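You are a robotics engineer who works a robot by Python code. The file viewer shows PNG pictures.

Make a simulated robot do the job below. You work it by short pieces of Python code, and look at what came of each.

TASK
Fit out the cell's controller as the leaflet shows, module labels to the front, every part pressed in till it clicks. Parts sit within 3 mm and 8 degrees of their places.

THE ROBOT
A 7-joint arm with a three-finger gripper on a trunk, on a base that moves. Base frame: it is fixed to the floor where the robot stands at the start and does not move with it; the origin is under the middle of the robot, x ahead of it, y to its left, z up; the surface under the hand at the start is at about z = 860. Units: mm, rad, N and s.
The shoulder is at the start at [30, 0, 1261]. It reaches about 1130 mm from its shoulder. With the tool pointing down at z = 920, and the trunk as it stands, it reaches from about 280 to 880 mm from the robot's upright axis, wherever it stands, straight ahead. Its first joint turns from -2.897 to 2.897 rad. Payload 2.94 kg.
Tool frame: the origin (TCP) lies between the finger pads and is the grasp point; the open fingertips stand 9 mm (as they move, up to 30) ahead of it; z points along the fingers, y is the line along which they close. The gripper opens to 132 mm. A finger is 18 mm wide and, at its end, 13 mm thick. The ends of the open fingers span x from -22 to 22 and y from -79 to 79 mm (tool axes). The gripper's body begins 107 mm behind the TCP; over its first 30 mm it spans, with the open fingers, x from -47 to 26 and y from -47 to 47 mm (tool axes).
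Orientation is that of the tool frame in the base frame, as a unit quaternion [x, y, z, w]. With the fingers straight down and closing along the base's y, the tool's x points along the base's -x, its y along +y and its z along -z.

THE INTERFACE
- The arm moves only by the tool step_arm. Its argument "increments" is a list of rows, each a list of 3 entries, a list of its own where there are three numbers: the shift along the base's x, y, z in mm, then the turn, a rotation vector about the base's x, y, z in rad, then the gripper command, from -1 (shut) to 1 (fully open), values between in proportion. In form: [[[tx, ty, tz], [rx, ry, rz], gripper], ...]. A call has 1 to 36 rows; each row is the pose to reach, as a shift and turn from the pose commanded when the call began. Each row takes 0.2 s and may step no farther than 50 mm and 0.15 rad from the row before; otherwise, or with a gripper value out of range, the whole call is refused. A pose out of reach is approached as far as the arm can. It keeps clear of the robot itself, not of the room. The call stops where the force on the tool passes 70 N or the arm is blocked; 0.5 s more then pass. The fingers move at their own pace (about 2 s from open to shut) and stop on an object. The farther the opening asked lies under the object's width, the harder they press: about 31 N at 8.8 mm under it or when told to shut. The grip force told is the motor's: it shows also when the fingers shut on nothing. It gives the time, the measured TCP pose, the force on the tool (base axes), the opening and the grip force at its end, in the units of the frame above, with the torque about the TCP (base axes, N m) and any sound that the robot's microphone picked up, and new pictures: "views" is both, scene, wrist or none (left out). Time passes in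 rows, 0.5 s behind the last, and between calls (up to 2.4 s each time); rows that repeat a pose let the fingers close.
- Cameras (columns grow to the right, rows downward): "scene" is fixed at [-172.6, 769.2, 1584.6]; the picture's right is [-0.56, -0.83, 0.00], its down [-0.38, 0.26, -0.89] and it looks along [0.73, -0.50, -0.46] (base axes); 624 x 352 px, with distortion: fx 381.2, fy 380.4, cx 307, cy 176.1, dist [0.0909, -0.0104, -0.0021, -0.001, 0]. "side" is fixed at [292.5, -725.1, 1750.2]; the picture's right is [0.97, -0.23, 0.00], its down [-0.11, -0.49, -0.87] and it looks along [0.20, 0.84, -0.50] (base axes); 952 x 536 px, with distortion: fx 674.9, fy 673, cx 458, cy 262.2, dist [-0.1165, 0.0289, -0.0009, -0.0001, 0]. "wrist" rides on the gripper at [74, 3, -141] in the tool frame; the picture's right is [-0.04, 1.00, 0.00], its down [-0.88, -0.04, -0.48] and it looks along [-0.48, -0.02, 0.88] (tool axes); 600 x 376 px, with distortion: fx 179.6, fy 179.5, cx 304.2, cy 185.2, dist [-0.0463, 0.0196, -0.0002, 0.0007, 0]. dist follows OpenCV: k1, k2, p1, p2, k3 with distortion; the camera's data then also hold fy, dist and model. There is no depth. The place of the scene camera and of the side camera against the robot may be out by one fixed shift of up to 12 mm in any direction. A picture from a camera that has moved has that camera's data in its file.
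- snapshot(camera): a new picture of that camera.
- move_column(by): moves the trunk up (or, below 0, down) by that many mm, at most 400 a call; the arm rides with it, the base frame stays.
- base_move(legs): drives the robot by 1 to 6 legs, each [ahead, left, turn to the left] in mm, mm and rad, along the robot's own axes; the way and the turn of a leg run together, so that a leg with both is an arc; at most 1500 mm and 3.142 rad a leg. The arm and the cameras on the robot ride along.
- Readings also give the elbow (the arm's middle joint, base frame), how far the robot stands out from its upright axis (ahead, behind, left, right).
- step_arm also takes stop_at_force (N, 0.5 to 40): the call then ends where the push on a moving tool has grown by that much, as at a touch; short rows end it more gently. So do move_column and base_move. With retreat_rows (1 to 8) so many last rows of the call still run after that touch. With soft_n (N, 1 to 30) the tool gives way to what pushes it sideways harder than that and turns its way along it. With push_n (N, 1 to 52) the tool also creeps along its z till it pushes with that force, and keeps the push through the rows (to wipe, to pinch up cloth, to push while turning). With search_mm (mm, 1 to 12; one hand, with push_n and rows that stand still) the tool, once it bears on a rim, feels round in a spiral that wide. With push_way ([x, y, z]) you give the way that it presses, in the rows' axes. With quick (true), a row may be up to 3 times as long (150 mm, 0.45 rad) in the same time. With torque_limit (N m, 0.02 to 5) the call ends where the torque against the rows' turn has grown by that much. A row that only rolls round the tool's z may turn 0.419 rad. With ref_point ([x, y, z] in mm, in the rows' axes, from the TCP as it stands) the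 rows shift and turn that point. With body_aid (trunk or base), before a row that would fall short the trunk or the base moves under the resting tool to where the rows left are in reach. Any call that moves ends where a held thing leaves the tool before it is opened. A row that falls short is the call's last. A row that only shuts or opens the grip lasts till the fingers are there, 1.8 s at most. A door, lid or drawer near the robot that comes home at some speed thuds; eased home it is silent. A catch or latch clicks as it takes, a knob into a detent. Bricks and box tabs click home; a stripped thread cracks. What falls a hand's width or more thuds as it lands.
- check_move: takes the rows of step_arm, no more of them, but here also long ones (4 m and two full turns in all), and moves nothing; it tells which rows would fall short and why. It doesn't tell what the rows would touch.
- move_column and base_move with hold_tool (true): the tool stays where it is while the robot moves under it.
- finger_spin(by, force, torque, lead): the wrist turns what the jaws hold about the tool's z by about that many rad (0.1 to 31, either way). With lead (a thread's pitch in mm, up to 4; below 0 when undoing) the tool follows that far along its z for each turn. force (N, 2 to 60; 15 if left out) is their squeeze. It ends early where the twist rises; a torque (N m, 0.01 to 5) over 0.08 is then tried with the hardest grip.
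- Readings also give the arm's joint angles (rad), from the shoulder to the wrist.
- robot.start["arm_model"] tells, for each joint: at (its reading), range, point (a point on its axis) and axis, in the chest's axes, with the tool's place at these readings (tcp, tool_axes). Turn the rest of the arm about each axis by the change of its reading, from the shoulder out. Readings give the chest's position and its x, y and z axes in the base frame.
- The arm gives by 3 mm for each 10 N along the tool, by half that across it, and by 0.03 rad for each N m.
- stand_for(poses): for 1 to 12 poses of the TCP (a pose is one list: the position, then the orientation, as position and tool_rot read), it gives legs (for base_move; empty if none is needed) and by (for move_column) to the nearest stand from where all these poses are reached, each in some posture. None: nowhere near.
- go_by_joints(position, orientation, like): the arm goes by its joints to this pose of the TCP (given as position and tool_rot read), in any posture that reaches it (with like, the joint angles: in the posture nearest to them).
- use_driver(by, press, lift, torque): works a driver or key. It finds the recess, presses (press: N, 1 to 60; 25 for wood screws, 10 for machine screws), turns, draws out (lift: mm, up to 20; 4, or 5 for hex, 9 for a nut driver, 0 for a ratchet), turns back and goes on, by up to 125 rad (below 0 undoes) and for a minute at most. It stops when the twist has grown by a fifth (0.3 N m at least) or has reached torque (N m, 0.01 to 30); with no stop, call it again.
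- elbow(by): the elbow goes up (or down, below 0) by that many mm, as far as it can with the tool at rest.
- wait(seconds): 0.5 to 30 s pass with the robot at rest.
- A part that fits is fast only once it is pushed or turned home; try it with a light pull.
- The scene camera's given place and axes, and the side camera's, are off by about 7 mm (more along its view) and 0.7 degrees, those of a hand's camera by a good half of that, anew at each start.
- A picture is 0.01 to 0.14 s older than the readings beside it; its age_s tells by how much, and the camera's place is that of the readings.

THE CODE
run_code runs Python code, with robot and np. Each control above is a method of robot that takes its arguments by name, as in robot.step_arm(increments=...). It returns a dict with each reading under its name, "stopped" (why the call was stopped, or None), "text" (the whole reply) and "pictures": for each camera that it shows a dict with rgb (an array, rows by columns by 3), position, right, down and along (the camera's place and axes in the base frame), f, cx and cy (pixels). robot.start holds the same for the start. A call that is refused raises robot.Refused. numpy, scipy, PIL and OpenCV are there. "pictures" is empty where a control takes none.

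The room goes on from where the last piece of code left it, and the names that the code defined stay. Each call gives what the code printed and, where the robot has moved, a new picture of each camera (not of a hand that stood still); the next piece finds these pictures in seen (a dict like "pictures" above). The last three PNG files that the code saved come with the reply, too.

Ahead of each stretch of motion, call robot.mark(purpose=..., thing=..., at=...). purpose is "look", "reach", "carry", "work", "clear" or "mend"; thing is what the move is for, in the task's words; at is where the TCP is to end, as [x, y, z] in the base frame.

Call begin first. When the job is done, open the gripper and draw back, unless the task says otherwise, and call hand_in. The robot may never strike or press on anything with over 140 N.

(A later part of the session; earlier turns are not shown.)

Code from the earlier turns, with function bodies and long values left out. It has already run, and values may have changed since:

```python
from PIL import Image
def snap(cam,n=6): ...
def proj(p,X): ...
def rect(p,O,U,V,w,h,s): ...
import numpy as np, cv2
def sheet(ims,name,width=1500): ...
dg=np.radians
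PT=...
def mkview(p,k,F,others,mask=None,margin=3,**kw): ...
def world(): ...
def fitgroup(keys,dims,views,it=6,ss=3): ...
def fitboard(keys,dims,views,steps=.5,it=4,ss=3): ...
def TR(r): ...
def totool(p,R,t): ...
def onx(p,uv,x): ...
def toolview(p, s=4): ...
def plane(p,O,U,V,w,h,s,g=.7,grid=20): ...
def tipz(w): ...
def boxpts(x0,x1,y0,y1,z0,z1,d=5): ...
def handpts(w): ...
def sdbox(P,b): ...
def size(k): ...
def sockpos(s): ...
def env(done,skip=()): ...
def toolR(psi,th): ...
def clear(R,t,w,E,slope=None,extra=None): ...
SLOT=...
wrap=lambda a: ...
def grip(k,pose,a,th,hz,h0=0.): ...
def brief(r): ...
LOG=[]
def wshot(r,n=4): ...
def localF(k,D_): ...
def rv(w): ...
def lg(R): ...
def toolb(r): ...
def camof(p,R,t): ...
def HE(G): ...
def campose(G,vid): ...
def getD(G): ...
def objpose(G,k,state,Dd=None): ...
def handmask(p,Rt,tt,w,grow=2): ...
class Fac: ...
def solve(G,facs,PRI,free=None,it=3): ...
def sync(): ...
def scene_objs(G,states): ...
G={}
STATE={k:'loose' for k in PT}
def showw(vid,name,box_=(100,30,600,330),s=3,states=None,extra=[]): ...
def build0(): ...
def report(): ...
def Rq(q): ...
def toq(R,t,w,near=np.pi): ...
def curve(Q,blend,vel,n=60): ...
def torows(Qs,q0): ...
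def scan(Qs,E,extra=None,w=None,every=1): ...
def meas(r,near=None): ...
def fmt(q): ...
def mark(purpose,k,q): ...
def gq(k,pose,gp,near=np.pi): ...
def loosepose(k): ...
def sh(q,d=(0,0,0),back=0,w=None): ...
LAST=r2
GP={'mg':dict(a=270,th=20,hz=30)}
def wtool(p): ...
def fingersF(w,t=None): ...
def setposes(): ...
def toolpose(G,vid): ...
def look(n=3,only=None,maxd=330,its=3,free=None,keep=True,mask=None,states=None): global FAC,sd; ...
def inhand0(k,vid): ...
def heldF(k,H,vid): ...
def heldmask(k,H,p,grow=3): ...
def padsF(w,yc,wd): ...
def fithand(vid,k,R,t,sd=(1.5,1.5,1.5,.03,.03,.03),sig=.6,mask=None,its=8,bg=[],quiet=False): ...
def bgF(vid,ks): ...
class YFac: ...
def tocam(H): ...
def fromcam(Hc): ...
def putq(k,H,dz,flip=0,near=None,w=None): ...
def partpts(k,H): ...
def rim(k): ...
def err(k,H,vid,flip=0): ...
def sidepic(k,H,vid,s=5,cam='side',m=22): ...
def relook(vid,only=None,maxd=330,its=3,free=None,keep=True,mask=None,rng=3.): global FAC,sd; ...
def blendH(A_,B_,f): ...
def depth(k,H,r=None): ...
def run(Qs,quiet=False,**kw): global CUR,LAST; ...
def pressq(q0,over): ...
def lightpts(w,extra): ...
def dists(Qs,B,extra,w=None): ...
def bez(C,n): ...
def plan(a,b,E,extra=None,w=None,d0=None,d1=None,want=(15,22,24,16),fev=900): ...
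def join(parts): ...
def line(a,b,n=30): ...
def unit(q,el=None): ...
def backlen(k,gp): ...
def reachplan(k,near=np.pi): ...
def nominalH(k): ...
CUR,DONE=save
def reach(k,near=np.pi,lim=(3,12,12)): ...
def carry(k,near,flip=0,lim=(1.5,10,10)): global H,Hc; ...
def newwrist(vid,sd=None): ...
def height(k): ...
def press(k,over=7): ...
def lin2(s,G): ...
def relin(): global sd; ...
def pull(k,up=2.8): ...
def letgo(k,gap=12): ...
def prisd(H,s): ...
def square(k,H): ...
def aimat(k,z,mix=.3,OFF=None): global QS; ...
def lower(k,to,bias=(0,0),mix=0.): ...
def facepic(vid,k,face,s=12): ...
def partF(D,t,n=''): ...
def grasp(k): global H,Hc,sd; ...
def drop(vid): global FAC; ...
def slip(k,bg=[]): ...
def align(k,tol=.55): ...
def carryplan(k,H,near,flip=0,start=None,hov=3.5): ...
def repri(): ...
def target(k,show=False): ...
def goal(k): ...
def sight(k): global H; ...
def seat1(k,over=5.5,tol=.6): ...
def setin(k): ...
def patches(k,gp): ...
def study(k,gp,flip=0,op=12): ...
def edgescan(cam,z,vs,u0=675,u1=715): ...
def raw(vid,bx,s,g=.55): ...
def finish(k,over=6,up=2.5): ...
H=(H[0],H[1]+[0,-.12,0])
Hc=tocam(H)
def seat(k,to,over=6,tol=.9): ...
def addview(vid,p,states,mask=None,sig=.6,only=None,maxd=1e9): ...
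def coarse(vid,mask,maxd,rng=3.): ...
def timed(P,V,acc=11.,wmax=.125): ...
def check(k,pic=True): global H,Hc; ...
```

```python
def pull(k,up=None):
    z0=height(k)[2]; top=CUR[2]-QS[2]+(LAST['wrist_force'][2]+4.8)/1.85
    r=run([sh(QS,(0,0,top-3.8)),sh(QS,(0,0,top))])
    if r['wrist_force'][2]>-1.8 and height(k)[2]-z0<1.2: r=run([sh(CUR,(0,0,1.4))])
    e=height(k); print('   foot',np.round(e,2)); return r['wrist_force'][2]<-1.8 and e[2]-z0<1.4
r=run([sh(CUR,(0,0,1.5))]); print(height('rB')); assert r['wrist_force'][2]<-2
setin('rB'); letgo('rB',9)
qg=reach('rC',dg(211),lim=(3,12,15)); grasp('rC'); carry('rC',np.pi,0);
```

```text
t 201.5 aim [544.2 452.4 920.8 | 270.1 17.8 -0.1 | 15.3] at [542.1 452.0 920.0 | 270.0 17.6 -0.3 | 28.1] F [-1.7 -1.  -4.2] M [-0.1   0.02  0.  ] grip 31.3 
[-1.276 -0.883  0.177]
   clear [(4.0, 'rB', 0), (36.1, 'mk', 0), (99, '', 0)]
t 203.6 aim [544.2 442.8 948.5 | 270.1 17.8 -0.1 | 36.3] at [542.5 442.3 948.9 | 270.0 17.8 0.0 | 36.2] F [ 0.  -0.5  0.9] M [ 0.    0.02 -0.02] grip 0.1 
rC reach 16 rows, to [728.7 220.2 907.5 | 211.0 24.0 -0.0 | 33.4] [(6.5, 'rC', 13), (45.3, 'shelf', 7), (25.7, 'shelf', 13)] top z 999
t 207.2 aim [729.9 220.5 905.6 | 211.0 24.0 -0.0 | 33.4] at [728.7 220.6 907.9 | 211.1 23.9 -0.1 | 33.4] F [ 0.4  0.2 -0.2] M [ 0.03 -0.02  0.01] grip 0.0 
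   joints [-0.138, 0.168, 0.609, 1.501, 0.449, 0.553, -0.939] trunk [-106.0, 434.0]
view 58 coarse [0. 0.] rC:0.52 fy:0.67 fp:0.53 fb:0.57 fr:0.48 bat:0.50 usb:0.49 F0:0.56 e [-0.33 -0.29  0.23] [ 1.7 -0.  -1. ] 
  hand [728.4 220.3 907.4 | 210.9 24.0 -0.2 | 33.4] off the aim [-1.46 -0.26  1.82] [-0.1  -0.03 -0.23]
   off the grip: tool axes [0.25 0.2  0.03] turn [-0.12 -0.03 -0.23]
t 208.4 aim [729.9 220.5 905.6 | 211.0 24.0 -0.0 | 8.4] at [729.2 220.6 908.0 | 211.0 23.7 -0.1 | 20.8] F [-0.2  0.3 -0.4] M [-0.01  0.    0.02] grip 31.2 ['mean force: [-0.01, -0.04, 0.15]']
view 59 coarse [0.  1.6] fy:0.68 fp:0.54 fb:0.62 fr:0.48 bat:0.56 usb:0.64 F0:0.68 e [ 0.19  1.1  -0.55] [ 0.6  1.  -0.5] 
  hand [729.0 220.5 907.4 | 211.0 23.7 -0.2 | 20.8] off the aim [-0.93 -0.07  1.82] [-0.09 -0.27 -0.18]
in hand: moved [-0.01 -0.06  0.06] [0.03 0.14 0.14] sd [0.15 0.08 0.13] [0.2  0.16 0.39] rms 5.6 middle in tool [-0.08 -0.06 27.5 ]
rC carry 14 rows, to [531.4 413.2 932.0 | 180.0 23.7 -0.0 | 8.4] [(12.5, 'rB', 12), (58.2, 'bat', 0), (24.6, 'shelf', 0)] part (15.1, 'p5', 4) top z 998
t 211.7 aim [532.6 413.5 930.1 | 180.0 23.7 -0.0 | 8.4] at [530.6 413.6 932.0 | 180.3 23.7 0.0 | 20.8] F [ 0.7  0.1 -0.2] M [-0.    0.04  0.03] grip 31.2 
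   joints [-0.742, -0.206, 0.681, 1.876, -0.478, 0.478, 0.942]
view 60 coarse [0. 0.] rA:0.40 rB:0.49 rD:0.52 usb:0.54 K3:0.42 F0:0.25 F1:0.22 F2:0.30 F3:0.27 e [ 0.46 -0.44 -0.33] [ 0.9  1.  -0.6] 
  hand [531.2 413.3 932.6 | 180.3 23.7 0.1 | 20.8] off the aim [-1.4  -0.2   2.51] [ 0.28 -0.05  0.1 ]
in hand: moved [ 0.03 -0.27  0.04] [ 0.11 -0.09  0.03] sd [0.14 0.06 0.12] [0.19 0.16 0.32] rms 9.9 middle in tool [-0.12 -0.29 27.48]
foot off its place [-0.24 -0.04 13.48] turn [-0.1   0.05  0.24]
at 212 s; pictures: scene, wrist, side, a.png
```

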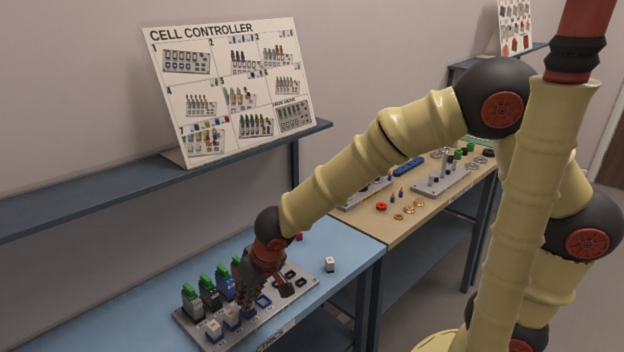

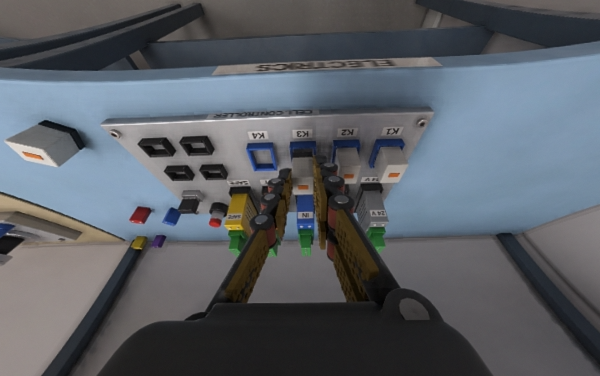

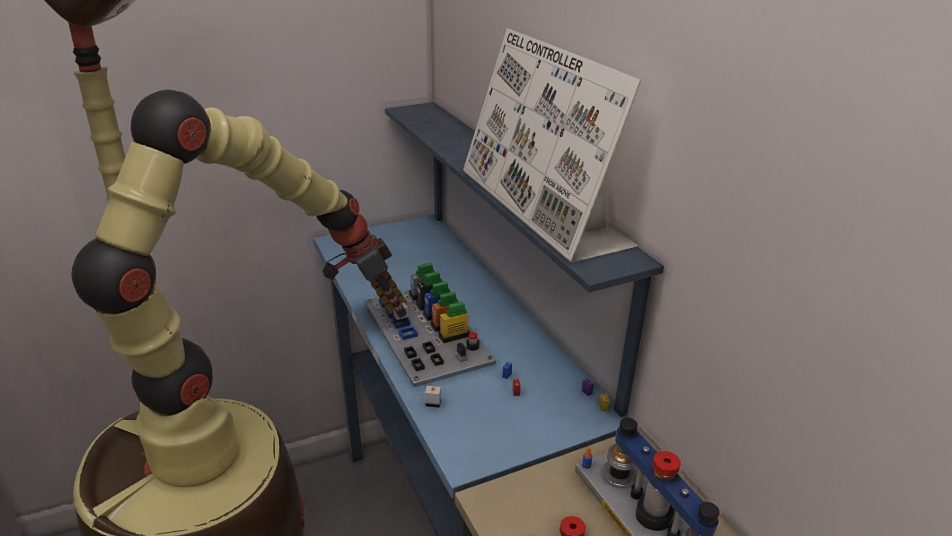

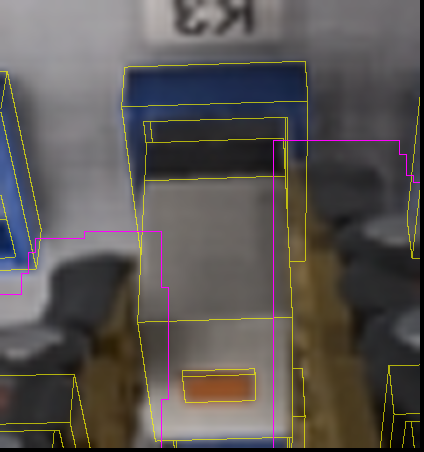

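```python
seat('rC',3.5); letgo('rC',8)
qg=reach('rA',dg(149),lim=(3,12,15)); grasp('rA'); carry('rA',np.pi,np.pi);
```

```text
foot off its place [-0.24 -0.04 13.48] turn [-0.1   0.05  0.24]
t 212.8 aim [532.8 413.5 920.1 | 179.8 23.8 -0.1 | 8.4] at [530.8 413.4 924.8 | 179.9 23.8 0.2 | 20.8] F [-2.1 -1.6  6.3] M [-0.04  0.05 -0.03] grip 30.8 
   foot [-0.09 -0.49  5.41]
t 213.6 aim [533.4 413.5 910.6 | 179.8 23.8 -0.1 | 8.4] at [531.3 413.4 919.6 | 179.8 23.7 0.2 | 20.8] F [-7.1 -1.4 17. ] M [-0.06  0.11 -0.06] grip 30.8 ['heard: snap']
   foot [ 0.33 -0.48  0.19]
t 214.3 aim [532.8 413.5 922.4 | 179.8 23.8 -0.1 | 8.4] at [531.6 413.3 919.9 | 179.9 23.4 0.0 | 20.8] F [ 0.7  1.9 -8.6] M [0.1  0.11 0.04] grip 31.0 
   foot [ 0.34 -0.51  0.42]
   clear [(3.9, 'rC', 0), (52.9, 'rB', 0), (99, '', 0)]
t 216.3 aim [519.3 413.5 950.7 | 179.8 23.8 -0.1 | 28.4] at [518.4 413.0 952.3 | 179.9 23.6 0.2 | 28.0] F [-0.   0.4  0.1] M [-0.   -0.01  0.  ] grip 0.0 
rA reach 13 rows, to [513.8 150.8 905.4 | 148.5 -0.0 0.0 | 33.4] [(6.5, 'rA', 10), (51.5, 'rA', 12), (99, '', 0)] top z 956
t 219.2 aim [515.0 151.1 903.5 | 148.5 -0.0 0.0 | 33.4] at [512.6 150.0 905.1 | 148.7 -0.2 0.0 | 33.2] F [0.1 0.3 0.2] M [ 0.    0.   -0.05] grip 0.0 
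   joints [-0.093, -0.075, 0.585, 1.861, 0.0, 0.77, 0.454] trunk [-106.0, 434.0]
view 61 coarse [0.8 0. ] rA:0.69 bat:0.35 usb:0.49 K3:0.45 F0:0.26 F1:0.25 F2:0.27 F3:0.28 e [0.72 0.04 0.38] [ 0.   2.5 -0.3] 
  hand [513.8 150.0 905.2 | 148.6 -0.3 0.1 | 33.2] off the aim [-1.15 -1.03  1.66] [ 0.14 -0.29  0.13]
   off the grip: tool axes [-0.44 -0.58  0.33] turn [ 0.14 -0.29  0.13]
t 220.2 aim [515.0 151.1 903.5 | 148.5 -0.0 0.0 | 8.4] at [513.0 151.2 907.2 | 148.7 -0.1 0.1 | 20.8] F [0.7 0.1 0.1] M [ 0.03 -0.01  0.  ] grip 30.8 ['mean force: [-0.1, 0.45, -0.01]']
view 62 coarse [0.8 0.8] bat:0.36 usb:0.48 K3:0.46 F0:0.26 F1:0.27 F2:0.27 F3:0.29 e [0.81 0.34 0.14] [0.4 2.3 0.2] 
  hand [513.5 150.8 905.9 | 148.7 -0.3 0.2 | 20.8] off the aim [-1.52 -0.24  2.33] [ 0.18 -0.29  0.2 ]
in hand: moved [-0.15  0.39 -0.01] [ 0.08 -0.03  0.26] sd [0.08 0.07 0.12] [0.2  0.15 0.31] rms 9.0 middle in tool [-0.54 -0.39 23.49]
rA carry 11 rows, to [542.3 367.3 930.4 | 180.0 -0.3 0.0 | 8.4] [(12.5, 'rC', 9), (56.8, 'mo', 10), (99, '', 0)] part (17.7, 'F3', 2) top z 947
t 222.9 aim [543.5 367.6 928.5 | 180.0 -0.3 0.0 | 8.4] at [540.6 368.6 930.8 | 180.1 -0.5 -0.0 | 20.8] F [-0.1  1.  -0.2] M [ 0.02 -0.02 -0.01] grip 30.8 
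   joints [-0.541, 0.033, 0.527, 1.712, 0.003, 0.873, 0.349]
view 63 coarse [0.8 0. ] rB:0.45 rC:0.49 rD:0.38 usb:0.39 F0:0.25 F1:0.24 F2:0.26 F3:0.24 e [ 0.59 -0.07  0.27] [ 0.8 -0.3  1. ] 
  hand [541.1 368.4 930.4 | 180.2 -0.5 -0.1 | 20.8] off the aim [-2.47  0.84  1.88] [ 0.12 -0.18 -0.09]
in hand: moved [-0.21  0.49 -0.02] [ 0.18 -0.07  0.21] sd [0.08 0.07 0.12] [0.2  0.15 0.3 ] rms 8.5 middle in tool [-0.6  -0.51 23.52]
foot off its place [-1.27  1.05 12.79] turn [0.09 0.17 0.12]
at 223 s; pictures: scene, wrist, side, a.png
```

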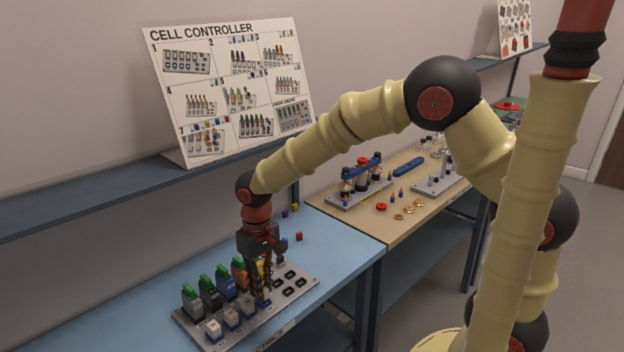

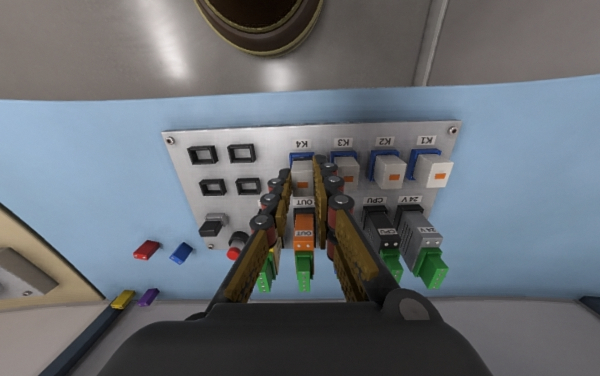

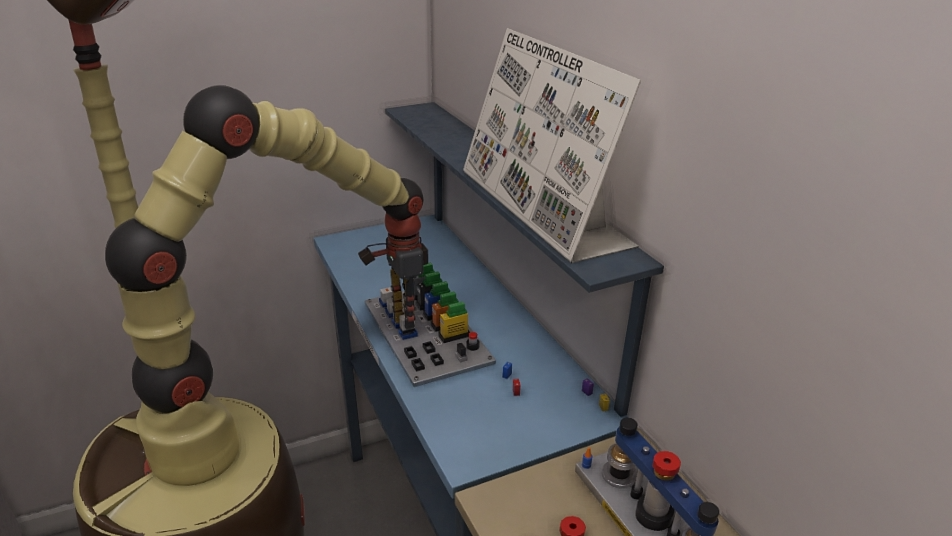

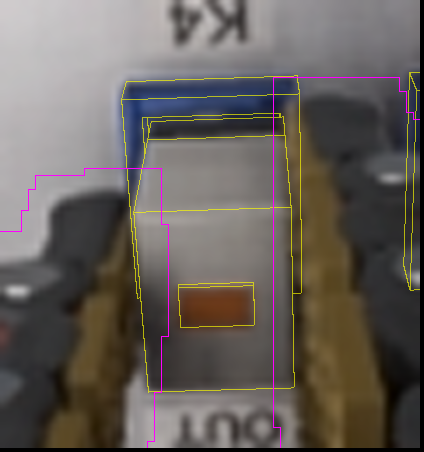

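```python
seat('rA',3.5)
SLOPE=dg(38)
for k in('fr','fb','fy','fp'): print(k,np.round(PT[k][:2],1),round(np.degrees(PT[k][2]),1))
sv=list(DONE)
for k,opts,fl in(('fr',[(180,22,17.5,-1),(180,25,18,-1)],np.pi),('fb',[(180,13,15.5,0),(180,15,16,-.5)],np.pi),('fy',[(90,31,17.5,-1.5),(90,31,17.5,-2.5),(90,33,18,-2)],0),('fp',[(90,31,17.5,-1.5),(90,31,17.5,-2.5)],0)):
    for a_,th,hz,h0 in opts:
        for fl in(0,np.pi) if (a_==180 and th in(22,13)) else (0,): study(k,dict(a=a_,th=th,hz=hz,h0=h0),fl)
    DONE.append(k)
DONE[:]=sv
cs=camof(snap('side',8),*campose(G,'side')); O_=np.array([793.9,426.7,1494.6]); U_=np.array([0,-1.,0]); V_=np.array([702.2-793.9,0,1208.4-1494.6]); V_/=np.linalg.norm(V_)
a=rect(cs,O_+V_*205,U_,V_,415,95,3.6); Image.fromarray(np.clip(a*1.3,0,255).astype(np.uint8)).save('a.png')
```

```text
foot off its place [-1.27  1.05 12.79] turn [0.09 0.17 0.12]
t 223.4 aim [544.3 366.9 927.5 | 179.9 -0.1 0.1 | 8.4] at [543.4 367.1 930.0 | 180.1 -0.5 -0.0 | 20.8] F [-0.2 -0.6 -0.2] M [0. 0. 0.] grip 31.1 
view 64 coarse [-0.8  0. ] rB:0.47 rC:0.50 rD:0.50 usb:0.42 F0:0.25 F1:0.24 F2:0.26 F3:0.26 e [-0.38 -0.43 -0.91] [1.7 0.5 0.4] 
  hand [542.3 366.7 929.3 | 180.2 -0.4 -0.1 | 20.8] off the aim [-2.08 -0.13  1.83] [ 0.24 -0.32 -0.2 ]
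foot off its place [-0.06 -0.6  11.72] turn [0.11 0.14 0.12]
t 224.4 aim [544.2 367.6 919.3 | 179.8 0.0 0.2 | 8.4] at [542.8 367.4 924.1 | 180.1 -0.1 0.3 | 20.8] F [-2.  -0.8  6.9] M [-0.03  0.09  0.01] grip 30.9 
   foot [ 0.34 -0.76  5.58]
t 225.4 aim [544.2 367.6 909.8 | 179.8 0.0 0.2 | 8.4] at [542.2 368.0 917.3 | 180.1 -0.3 0.3 | 20.8] F [-6.  -2.1 15.7] M [-0.07  0.19  0.  ] grip 31.3 ['heard: snap']
   foot [-0.35 -0.14 -1.22]
t 226.1 aim [544.2 367.6 920.9 | 179.8 0.0 0.2 | 8.4] at [542.3 368.1 917.6 | 180.1 -0.6 0.6 | 20.8] F [ -2.1  -2.  -11. ] M [-0.09  0.07  0.  ] grip 31.1 
   foot [-0.52 -0.3  -0.92]
fr [675.1 113.6] 71.8
fb [683.  167.8] 34.7
fy [808.1   4.5] 78.7
fp [803.6  55.9] 98.1
fr {'a': 180, 'th': 22, 'hz': 17.5, 'h0': -1} pads [153, 51, 39] | pick cam 252 [(7.9, 'bench'), (74.6, 'bench'), (22.6, 'shelf')] | put cam 270 [(1.6, 'F0'), (40.5, 'my'), (89.1, 'shelf')]
fr {'a': 180, 'th': 22, 'hz': 17.5, 'h0': -1} pads [153, 51, 39] | pick cam 252 [(7.9, 'bench'), (74.6, 'bench'), (22.6, 'shelf')] | put cam 90 [(1.6, 'F0'), (20.2, 'my'), (89.2, 'shelf')]
fr {'a': 180, 'th': 25, 'hz': 18, 'h0': -1} pads [146, 50, 35] | pick cam 252 [(7.4, 'bench'), (72.8, 'bench'), (29.5, 'shelf')] | put cam 270 [(1.1, 'F0'), (42.8, 'my'), (90.3, 'shelf')]
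fb {'a': 180, 'th': 13, 'hz': 15.5, 'h0': 0} pads [180, 48, 60] | pick cam 215 [(9.2, 'bench'), (73.4, 'usb'), (27.8, 'shelf')] | put cam 270 [(1.8, 'F1'), (55.6, 'usb'), (87.2, 'shelf')]
fb {'a': 180, 'th': 13, 'hz': 15.5, 'h0': 0} pads [180, 48, 60] | pick cam 215 [(9.2, 'bench'), (73.4, 'usb'), (27.8, 'shelf')] | put cam 90 [(1.8, 'F1'), (30.4, 'my'), (87.3, 'shelf')]
fb {'a': 180, 'th': 15, 'hz': 16, 'h0': -0.5} pads [175, 52, 53] | pick cam 215 [(8.9, 'bench'), (73.6, 'usb'), (35.8, 'shelf')] | put cam 270 [(1.9, 'F1'), (55.5, 'usb'), (87.4, 'shelf')]
fy {'a': 90, 'th': 31, 'hz': 17.5, 'h0': -1.5} pads [110, 11, 18] | pick cam 169 [(1.8, 'wall'), (39.6, 'wall'), (24.3, 'shelf')] | put cam 180 [(0.3, 'F2'), (63.4, 'rA'), (99, '')]
fy {'a': 90, 'th': 31, 'hz': 17.5, 'h0': -2.5} pads [117, 19, 12] | pick cam 169 [(0.8, 'wall'), (38.7, 'wall'), (23.8, 'shelf')] | put cam 180 [(0.3, 'F2'), (62.9, 'rA'), (99, '')]
fy {'a': 90, 'th': 33, 'hz': 18, 'h0': -2} pads [109, 14, 14] | pick cam 169 [(1.7, 'wall'), (41.6, 'wall'), (32.8, 'shelf')] | put cam 180 [(0.5, 'F2'), (63.9, 'rA'), (99, '')]
fp {'a': 90, 'th': 31, 'hz': 17.5, 'h0': -1.5} pads [110, 11, 18] | pick cam 188 [(5.3, 'bench'), (53.4, 'wall'), (27.5, 'shelf')] | put cam 180 [(0.3, 'F3'), (58.3, 'fy'), (99, '')]
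fp {'a': 90, 'th': 31, 'hz': 17.5, 'h0': -2.5} pads [117, 19, 12] | pick cam 188 [(5.3, 'bench'), (52.4, 'wall'), (26.9, 'shelf')] | put cam 180 [(0.3, 'F3'), (57.6, 'fy'), (99, '')]
at 226 s; pictures: scene, wrist, side, a.png
```

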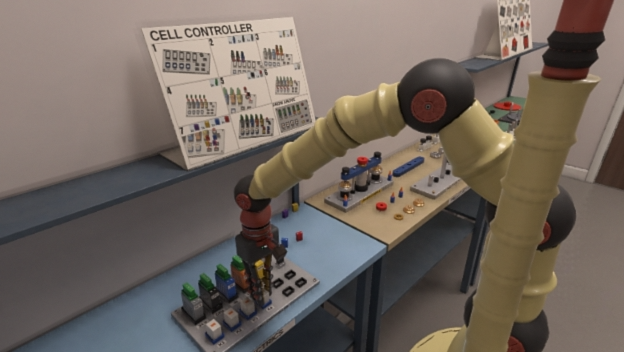

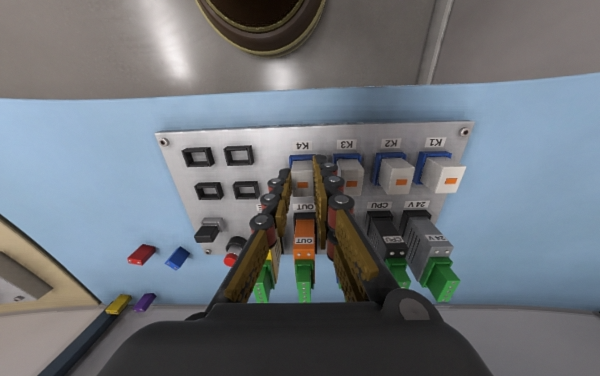

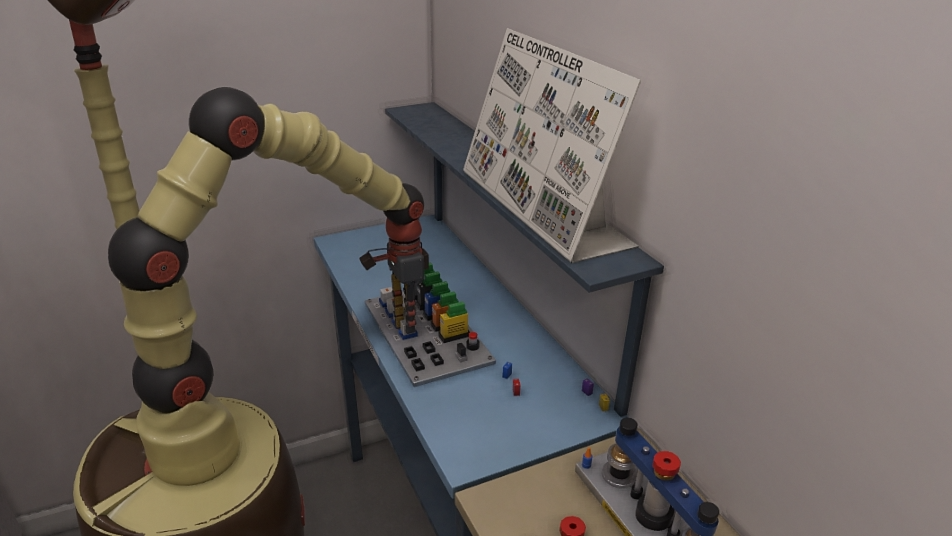

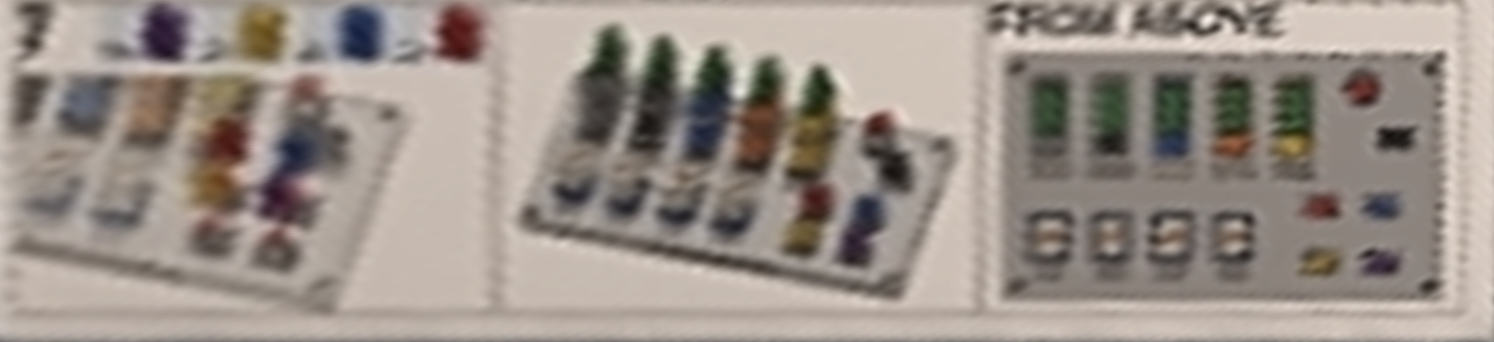

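```python
def pull(k,up=None):
    z0=height(k)[2]; top=CUR[2]-QS[2]+(LAST['wrist_force'][2]+4.)/2.05
    r=run([sh(QS,(0,0,top-3.8)),sh(QS,(0,0,top))])
    if r['wrist_force'][2]>-1.8 and height(k)[2]-z0<1.2: r=run([sh(CUR,(0,0,1.4))])
    e=height(k); print('   foot',np.round(e,2)); return r['wrist_force'][2]<-1.8 and e[2]-z0<1.4
GP.update({'fr':dict(a=180,th=23,hz=18,h0=-1,tolz=.9,tolx=1.2,toly=.7,open=13),'fb':dict(a=180,th=13,hz=16,h0=0,tolz=.9,tolx=1.2,toly=.7,open=13),
 'fy':dict(a=90,th=32,hz=18.4,h0=-1.8,tolz=.6,tolx=.6,toly=.7,open=10,el=42,out=48),'fp':dict(a=90,th=31,hz=18.3,h0=-2.2,tolz=.6,tolx=.6,toly=.7,open=12,el=42,out=48)})
letgo('rA',8)
qg=reach('fr',dg(252),lim=(3,12,15)); grasp('fr'); carry('fr',dg(270),0);
```

```text
clear [(3.9, 'rA', 0), (49.9, 'mb', 0), (99, '', 0)]
t 228.2 aim [544.1 367.6 944.7 | 179.8 0.0 0.2 | 28.4] at [544.0 367.6 947.1 | 179.8 -0.2 0.2 | 28.0] F [-0.6 -0.5  0.8] M [-0.03  0.02  0.02] grip 0.0 
fr reach 17 rows, to [672.1 104.5 904.3 | 251.8 23.0 0.0 | 24.6] [(6.5, 'fr', 15), (57.5, 'fr', 16), (18.1, 'shelf', 13)] top z 952
t 232.2 aim [673.3 104.8 902.4 | 251.8 23.0 0.0 | 24.6] at [671.3 105.4 903.7 | 251.8 22.8 0.0 | 24.0] F [-0.9  0.9  0.9] M [-0.01  0.02  0.  ] grip 0.1 
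   joints [0.127, 0.255, 0.574, 1.421, 0.499, 0.948, -1.873] trunk [-106.0, 434.0]
view 65 coarse [0. 0.] fy:0.65 fp:0.48 fb:0.29 fr:0.37 F1:0.29 F3:0.29 e [-0.31 -0.05  0.53] [-0.1  1.7 -2.5] 
  hand [671.4 105.0 904.3 | 251.6 22.8 -0.1 | 24.0] off the aim [-1.85  0.19  1.91] [-0.2  -0.2  -0.07]
   off the grip: tool axes [-0.24  0.77  0.11] turn [-0.21 -0.2  -0.07]
t 233.3 aim [673.9 104.3 902.4 | 252.1 23.0 0.0 | 0.0] at [672.0 104.3 904.7 | 252.2 22.9 -0.0 | 12.0] F [-0.   0.9 -0.1] M [ 0.04 -0.02  0.02] grip 30.6 
view 66 coarse [-0.8 -0.8] fy:0.64 fp:0.52 F1:0.26 F3:0.28 e [-0.48 -0.24 -0.62] [-0.   1.5 -1. ] 
  hand [672.0 104.6 904.6 | 252.1 22.8 -0.1 | 12.0] off the aim [-1.92  0.3   2.18] [ 0.07 -0.19 -0.11]
in hand: moved [ 0.09 -0.31  0.02] [-0.02  0.03  0.12] sd [0.18 0.07 0.14] [0.21 0.16 0.43] rms 6.1 middle in tool [ 1.54 -0.31 28.55]
fr carry 11 rows, to [564.6 290.7 929.7 | 270.0 22.8 -0.0 | 0.0] [(14.5, 'usb', 5), (51.4, 'my', 10), (20.9, 'shelf', 0)] part (15.5, 'bench', 0) top z 946
t 235.9 aim [565.8 291.0 927.8 | 270.0 22.8 -0.0 | 0.0] at [563.7 291.2 929.7 | 270.2 22.5 -0.1 | 12.0] F [-0.7 -0.5  0.4] M [ 0.02 -0.02  0.05] grip 31.1 
   joints [-0.178, -0.016, 0.637, 1.684, 0.51, 0.906, -1.915]
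view 67 coarse [ 0.  -0.8] bat:0.40 usb:0.54 F1:0.41 F2:0.44 F3:0.48 e [ 0.09 -0.69  0.03] [-0.7  1.1 -0.5] 
  hand [564.7 291.0 930.1 | 270.1 22.5 -0.2 | 12.0] off the aim [-1.16 -0.07  2.32] [ 0.03 -0.31 -0.19]
in hand: moved [ 0.19 -0.4  -0.05] [-0.06  0.04  0.16] sd [0.19 0.07 0.13] [0.21 0.16 0.42] rms 6.2 middle in tool [ 1.48 -0.43 28.61]
foot off its place [ 0.06  0.09 13.79] turn [-0.31  0.17  0.1 ]
at 236 s; pictures: scene, wrist, side, a.png
```

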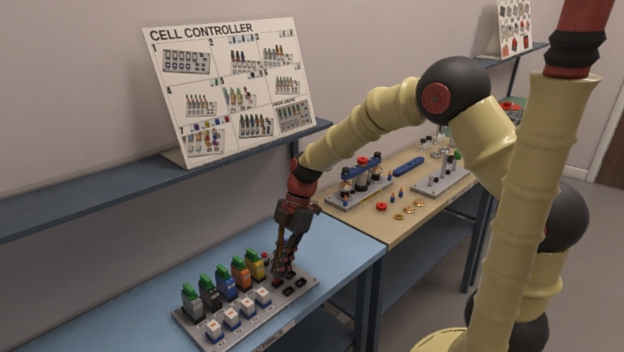

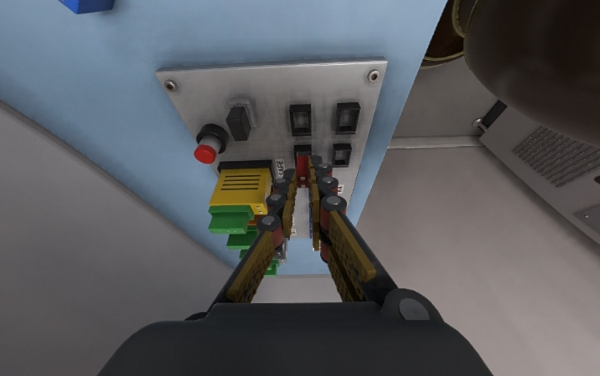

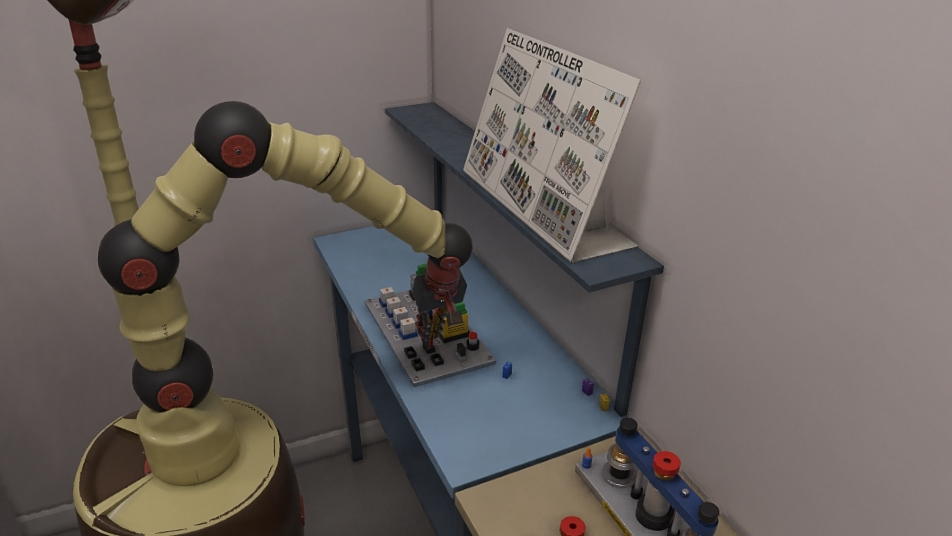

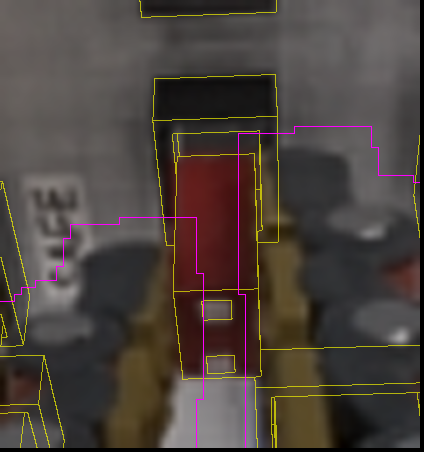

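```python
seat('fr',3.5); letgo('fr',9)
```

```text
foot off its place [ 0.06  0.09 13.79] turn [-0.31  0.17  0.1 ]
t 237.0 aim [565.6 290.8 917.5 | 270.0 23.1 0.2 | 0.0] at [563.7 290.4 922.5 | 270.2 22.9 0.2 | 12.0] F [-1.5 -0.1  6.6] M [0.04 0.04 0.03] grip 31.0 
   foot [-0.57 -0.87  6.25]
t 237.9 aim [565.6 291.3 908.0 | 270.0 23.1 0.2 | 0.0] at [565.9 290.0 915.6 | 270.4 23.3 0.2 | 12.0] F [-5.1  1.1 17.2] M [0.2  0.18 0.09] grip 31.1 ['heard: snap']
   foot [ 1.65 -0.97 -0.58]
t 238.5 aim [565.6 290.8 918.3 | 270.0 23.1 0.2 | 0.0] at [566.1 290.2 916.0 | 270.2 22.6 -0.2 | 12.0] F [-1.   0.2 -6.6] M [-0.1   0.03  0.01] grip 30.7 
   foot [ 1.57 -1.24 -0.3 ]
   clear [(2.8, 'F0', 0), (42.3, 'my', 0), (87.4, 'shelf', 4)]
t 240.4 aim [565.6 280.2 940.9 | 270.0 23.1 0.2 | 20.6] at [565.4 280.3 942.2 | 270.4 22.9 0.4 | 20.0] F [ 0.1 -0.   0.4] M [ 0.02  0.01 -0.02] grip 0.0
at 240 s; pictures: scene, wrist, side
```

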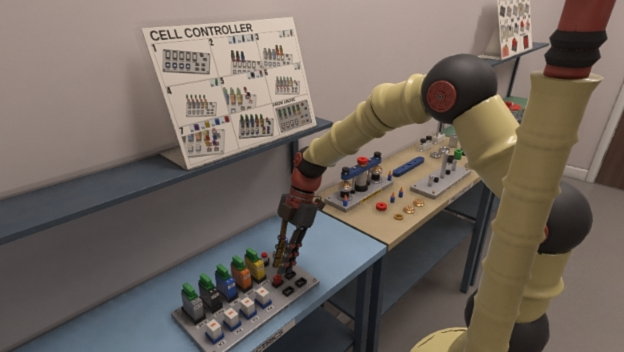

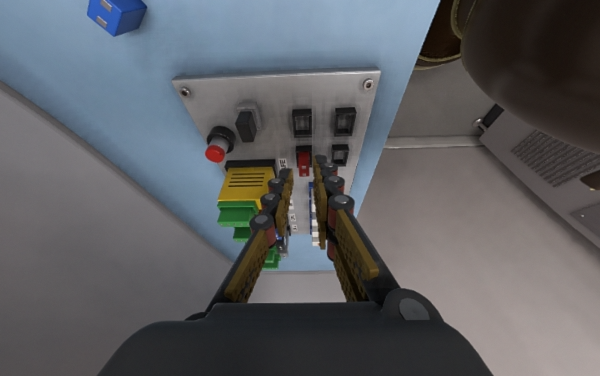

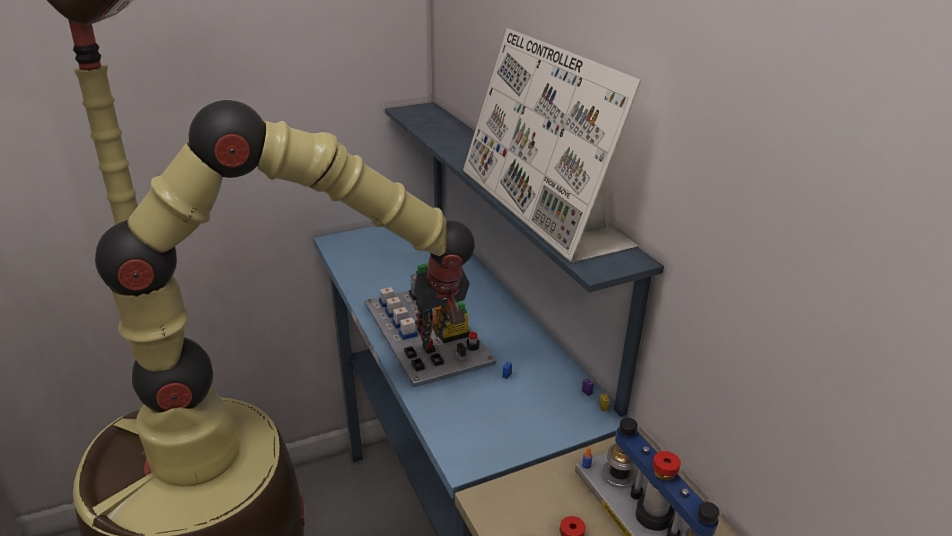

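```python
print(DONE); print(GP['fb'],GP['fy'],GP['fp']); print({k:STATE[k] for k in ['fb','fy','fp']})
reach('fb',dg(215),lim=(3,12,15))
```

```text
['mg', 'mk', 'mb', 'mo', 'my', 'p1', 'p2', 'p3', 'p4', 'p5', 'bat', 'usb', 'rD', 'rB', 'rC', 'rA', 'fr']
{'a': 180, 'th': 13, 'hz': 16, 'h0': 0, 'tolz': 0.9, 'tolx': 1.2, 'toly': 0.7, 'open': 13} {'a': 90, 'th': 32, 'hz': 18.4, 'h0': -1.8, 'tolz': 0.6, 'tolx': 0.6, 'toly': 0.7, 'open': 10, 'el': 42, 'out': 48} {'a': 90, 'th': 31, 'hz': 18.3, 'h0': -2.2, 'tolz': 0.6, 'tolx': 0.6, 'toly': 0.7, 'open': 12, 'el': 42, 'out': 48}
{'fb': 'loose', 'fy': 'loose', 'fp': 'loose'}
fb reach 14 rows, to [678.0 164.3 903.8 | 214.7 13.0 0.0 | 24.6] [(6.5, 'fb', 12), (57.0, 'fb', 13), (26.6, 'shelf', 11)] top z 949
t 243.6 aim [679.2 164.6 901.9 | 214.7 13.0 0.0 | 24.6] at [676.6 163.3 903.6 | 215.0 12.8 0.0 | 24.1] F [ 0.1  0.1 -0.3] M [ 0.02 -0.   -0.03] grip 0.0 
   joints [-0.077, 0.173, 0.56, 1.543, 0.23, 0.702, -0.883] trunk [-106.0, 434.0]
view 68 coarse [0.8 0. ] rA:0.91 fy:0.81 fp:0.60 fb:0.67 fr:0.51 bat:0.45 usb:0.35 F1:0.41 F2:0.43 F3:0.49 e [-0.06  0.44 -0.77] [ 0.8 -1.  -1.8] 
  hand [677.7 164.0 902.4 | 214.9 12.9 0.0 | 24.1] off the aim [-1.49 -0.64  0.46] [ 0.22 -0.06  0.03]
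   off the grip: tool axes [ 0.77 -0.11  1.32] turn [ 0.23 -0.06  0.03]
at 244 s; pictures: scene, wrist, side
```

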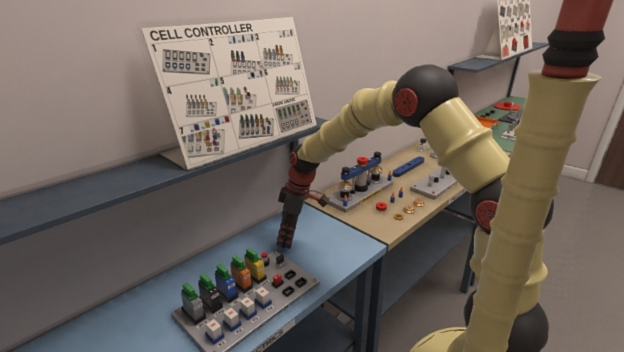

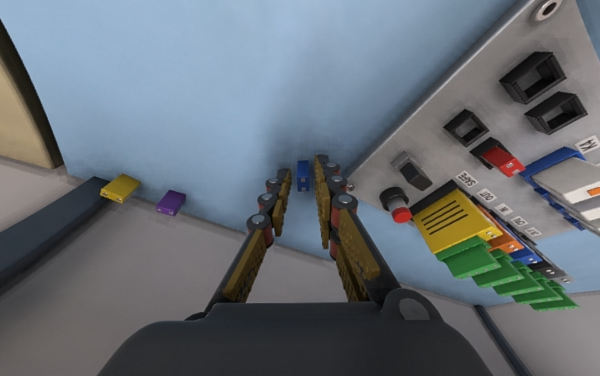

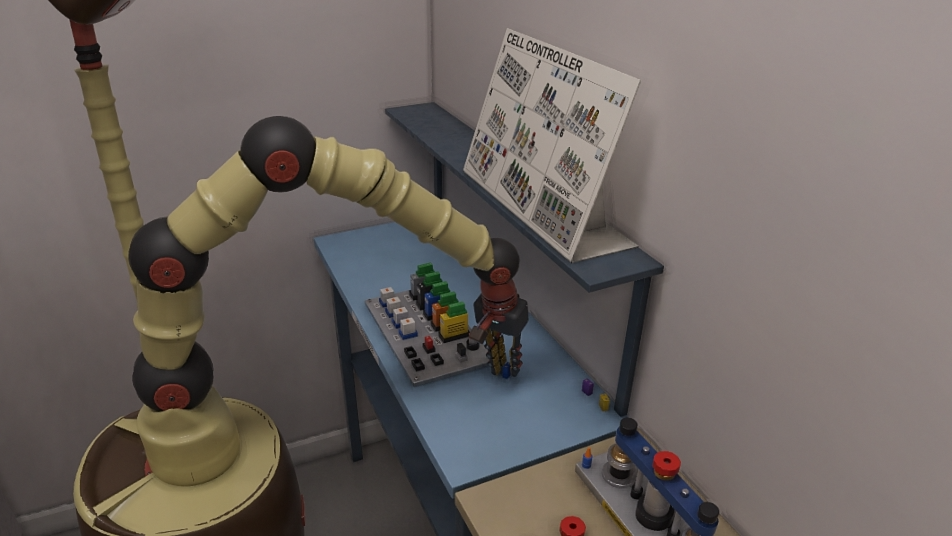

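```python
grasp('fb'); carry('fb',dg(270),0)
```

```text
t 244.9 aim [679.5 165.0 903.4 | 214.4 13.0 0.0 | 0.0] at [677.2 166.1 904.0 | 214.4 12.9 0.1 | 11.9] F [0.4 0.6 0.7] M [ 0.01 -0.01 -0.01] grip 30.5 
view 69 coarse [0.  0.8] rA:0.90 fy:0.72 fp:0.57 fr:0.46 bat:0.44 usb:0.39 F1:0.42 F2:0.45 F3:0.54 e [-0.17 -0.01  0.34] [ 3.   0.3 -0.3] 
  hand [677.9 164.7 904.1 | 214.4 12.9 -0.0 | 11.9] off the aim [-1.61 -0.29  0.75] [-0.05 -0.1  -0.  ]
in hand: moved [-0.04 -0.24  0.01] [0.05 0.04 0.03] sd [0.16 0.07 0.14] [0.21 0.17 0.47] rms 5.9 middle in tool [ 0.07 -0.24 27.12]
fb carry 13 rows, to [564.7 249.2 929.2 | 270.0 12.9 -0.0 | 0.0] [(15.3, 'usb', 6), (71.0, 'usb', 12), (25.4, 'shelf', 0)] part (15.8, 'bench', 0) top z 944
t 248.1 aim [565.9 249.5 927.3 | 270.0 12.9 -0.0 | 0.0] at [563.5 248.9 927.7 | 270.2 12.8 0.1 | 11.9] F [0.3 0.4 0.3] M [ 0.    0.   -0.02] grip 30.8 
   joints [-0.182, -0.019, 0.604, 1.703, 0.295, 0.873, -1.772]
view 70 coarse [0. 0.] bat:0.44 usb:0.41 F3:0.37 e [-0.23 -0.15  0.37] [ 0.   0.3 -0.3] 
  hand [563.5 249.1 928.5 | 270.1 12.7 0.1 | 11.9] off the aim [-2.33 -0.41  1.2 ] [ 0.09 -0.16  0.09]
in hand: moved [ 0.24 -0.36 -0.01] [-0.03 -0.02 -0.15] sd [0.15 0.07 0.14] [0.22 0.17 0.44] rms 5.9 middle in tool [-0.2  -0.39 27.18]
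foot off its place [-0.93 -0.09 12.68] turn [-0.16 -0.09  0.07]
at 248 s; pictures: scene, wrist, side, a.png
```

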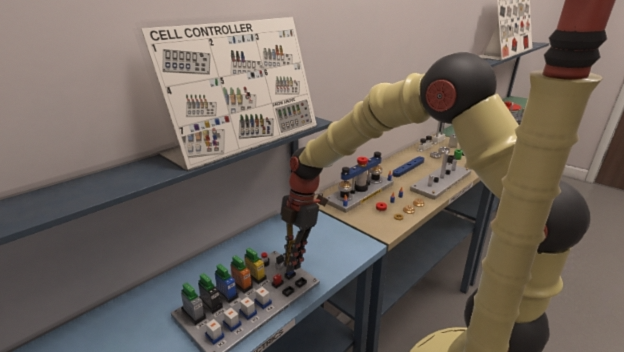

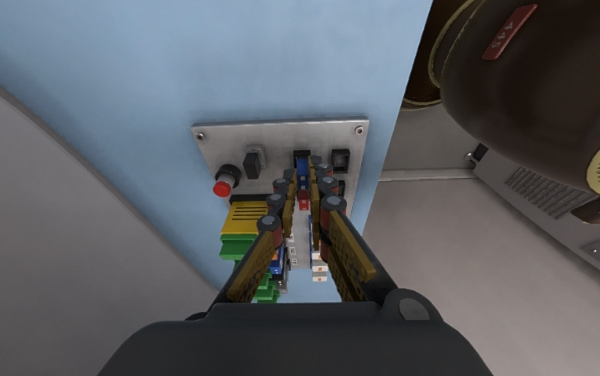

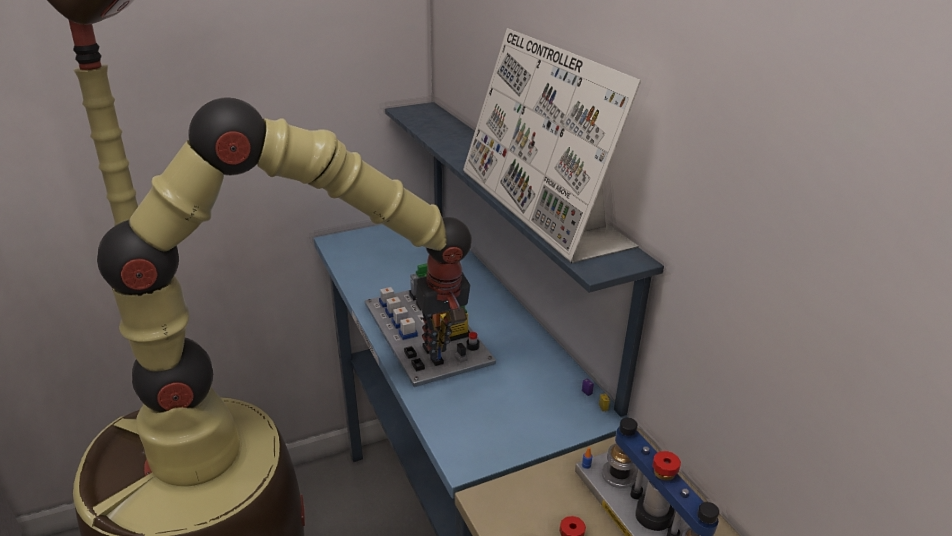

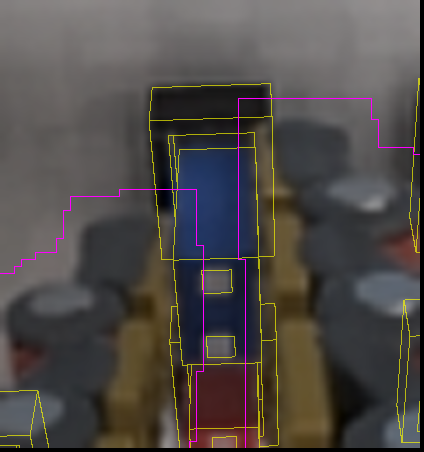

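```python
seat('fb',3.5); letgo('fb',9)
```

```text
foot off its place [-0.93 -0.09 12.68] turn [-0.16 -0.09  0.07]
t 248.5 aim [566.6 249.5 926.3 | 270.0 13.1 -0.1 | 0.0] at [565.4 250.1 927.9 | 270.2 12.7 0.0 | 11.9] F [-0.1  0.8  0.2] M [-0.01 -0.01 -0.01] grip 31.0 
view 71 coarse [-0.8 -0.8] bat:0.45 usb:0.41 F3:0.41 e [-0.86 -0.89 -0.33] [-0.4  0.8 -0.1] 
  hand [564.6 249.5 927.8 | 270.2 12.7 0.1 | 11.9] off the aim [-1.93  0.06  1.51] [ 0.2  -0.33  0.16]
foot off its place [ 0.09  0.28 11.95] turn [-0.17 -0.07  0.1 ]
t 249.6 aim [566.4 249.1 917.9 | 269.8 13.2 -0.2 | 0.0] at [564.3 249.4 922.7 | 270.0 13.1 -0.4 | 11.9] F [-2.1  0.4  5.3] M [-0.01  0.05 -0.01] grip 30.7 
   foot [-1.51 -0.46  6.52]
t 250.3 aim [566.4 249.4 908.4 | 269.8 13.2 -0.2 | 0.0] at [564.8 248.1 916.6 | 270.0 13.0 -0.4 | 11.9] F [-1.3 -1.6 13.7] M [0.03 0.11 0.04] grip 30.7 ['heard: snap']
   foot [-0.89 -1.85  0.41]
t 250.9 aim [566.4 249.1 917.0 | 269.8 13.2 -0.2 | 0.0] at [564.9 248.3 916.7 | 270.1 12.9 -0.4 | 11.9] F [ 0.3 -2.1 -4.6] M [-0.14 -0.06  0.01] grip 30.8 
   foot [-0.92 -1.71  0.5 ]
   clear [(3.3, 'F1', 0), (56.3, 'usb', 0), (85.2, 'shelf', 2)]
t 252.9 aim [566.4 243.7 937.9 | 269.8 13.2 -0.2 | 20.6] at [564.6 243.7 939.4 | 270.1 13.0 0.1 | 20.0] F [0.7 0.4 0.1] M [0.02 0.01 0.  ] grip 0.0
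at 253 s; pictures: scene, wrist, side
```

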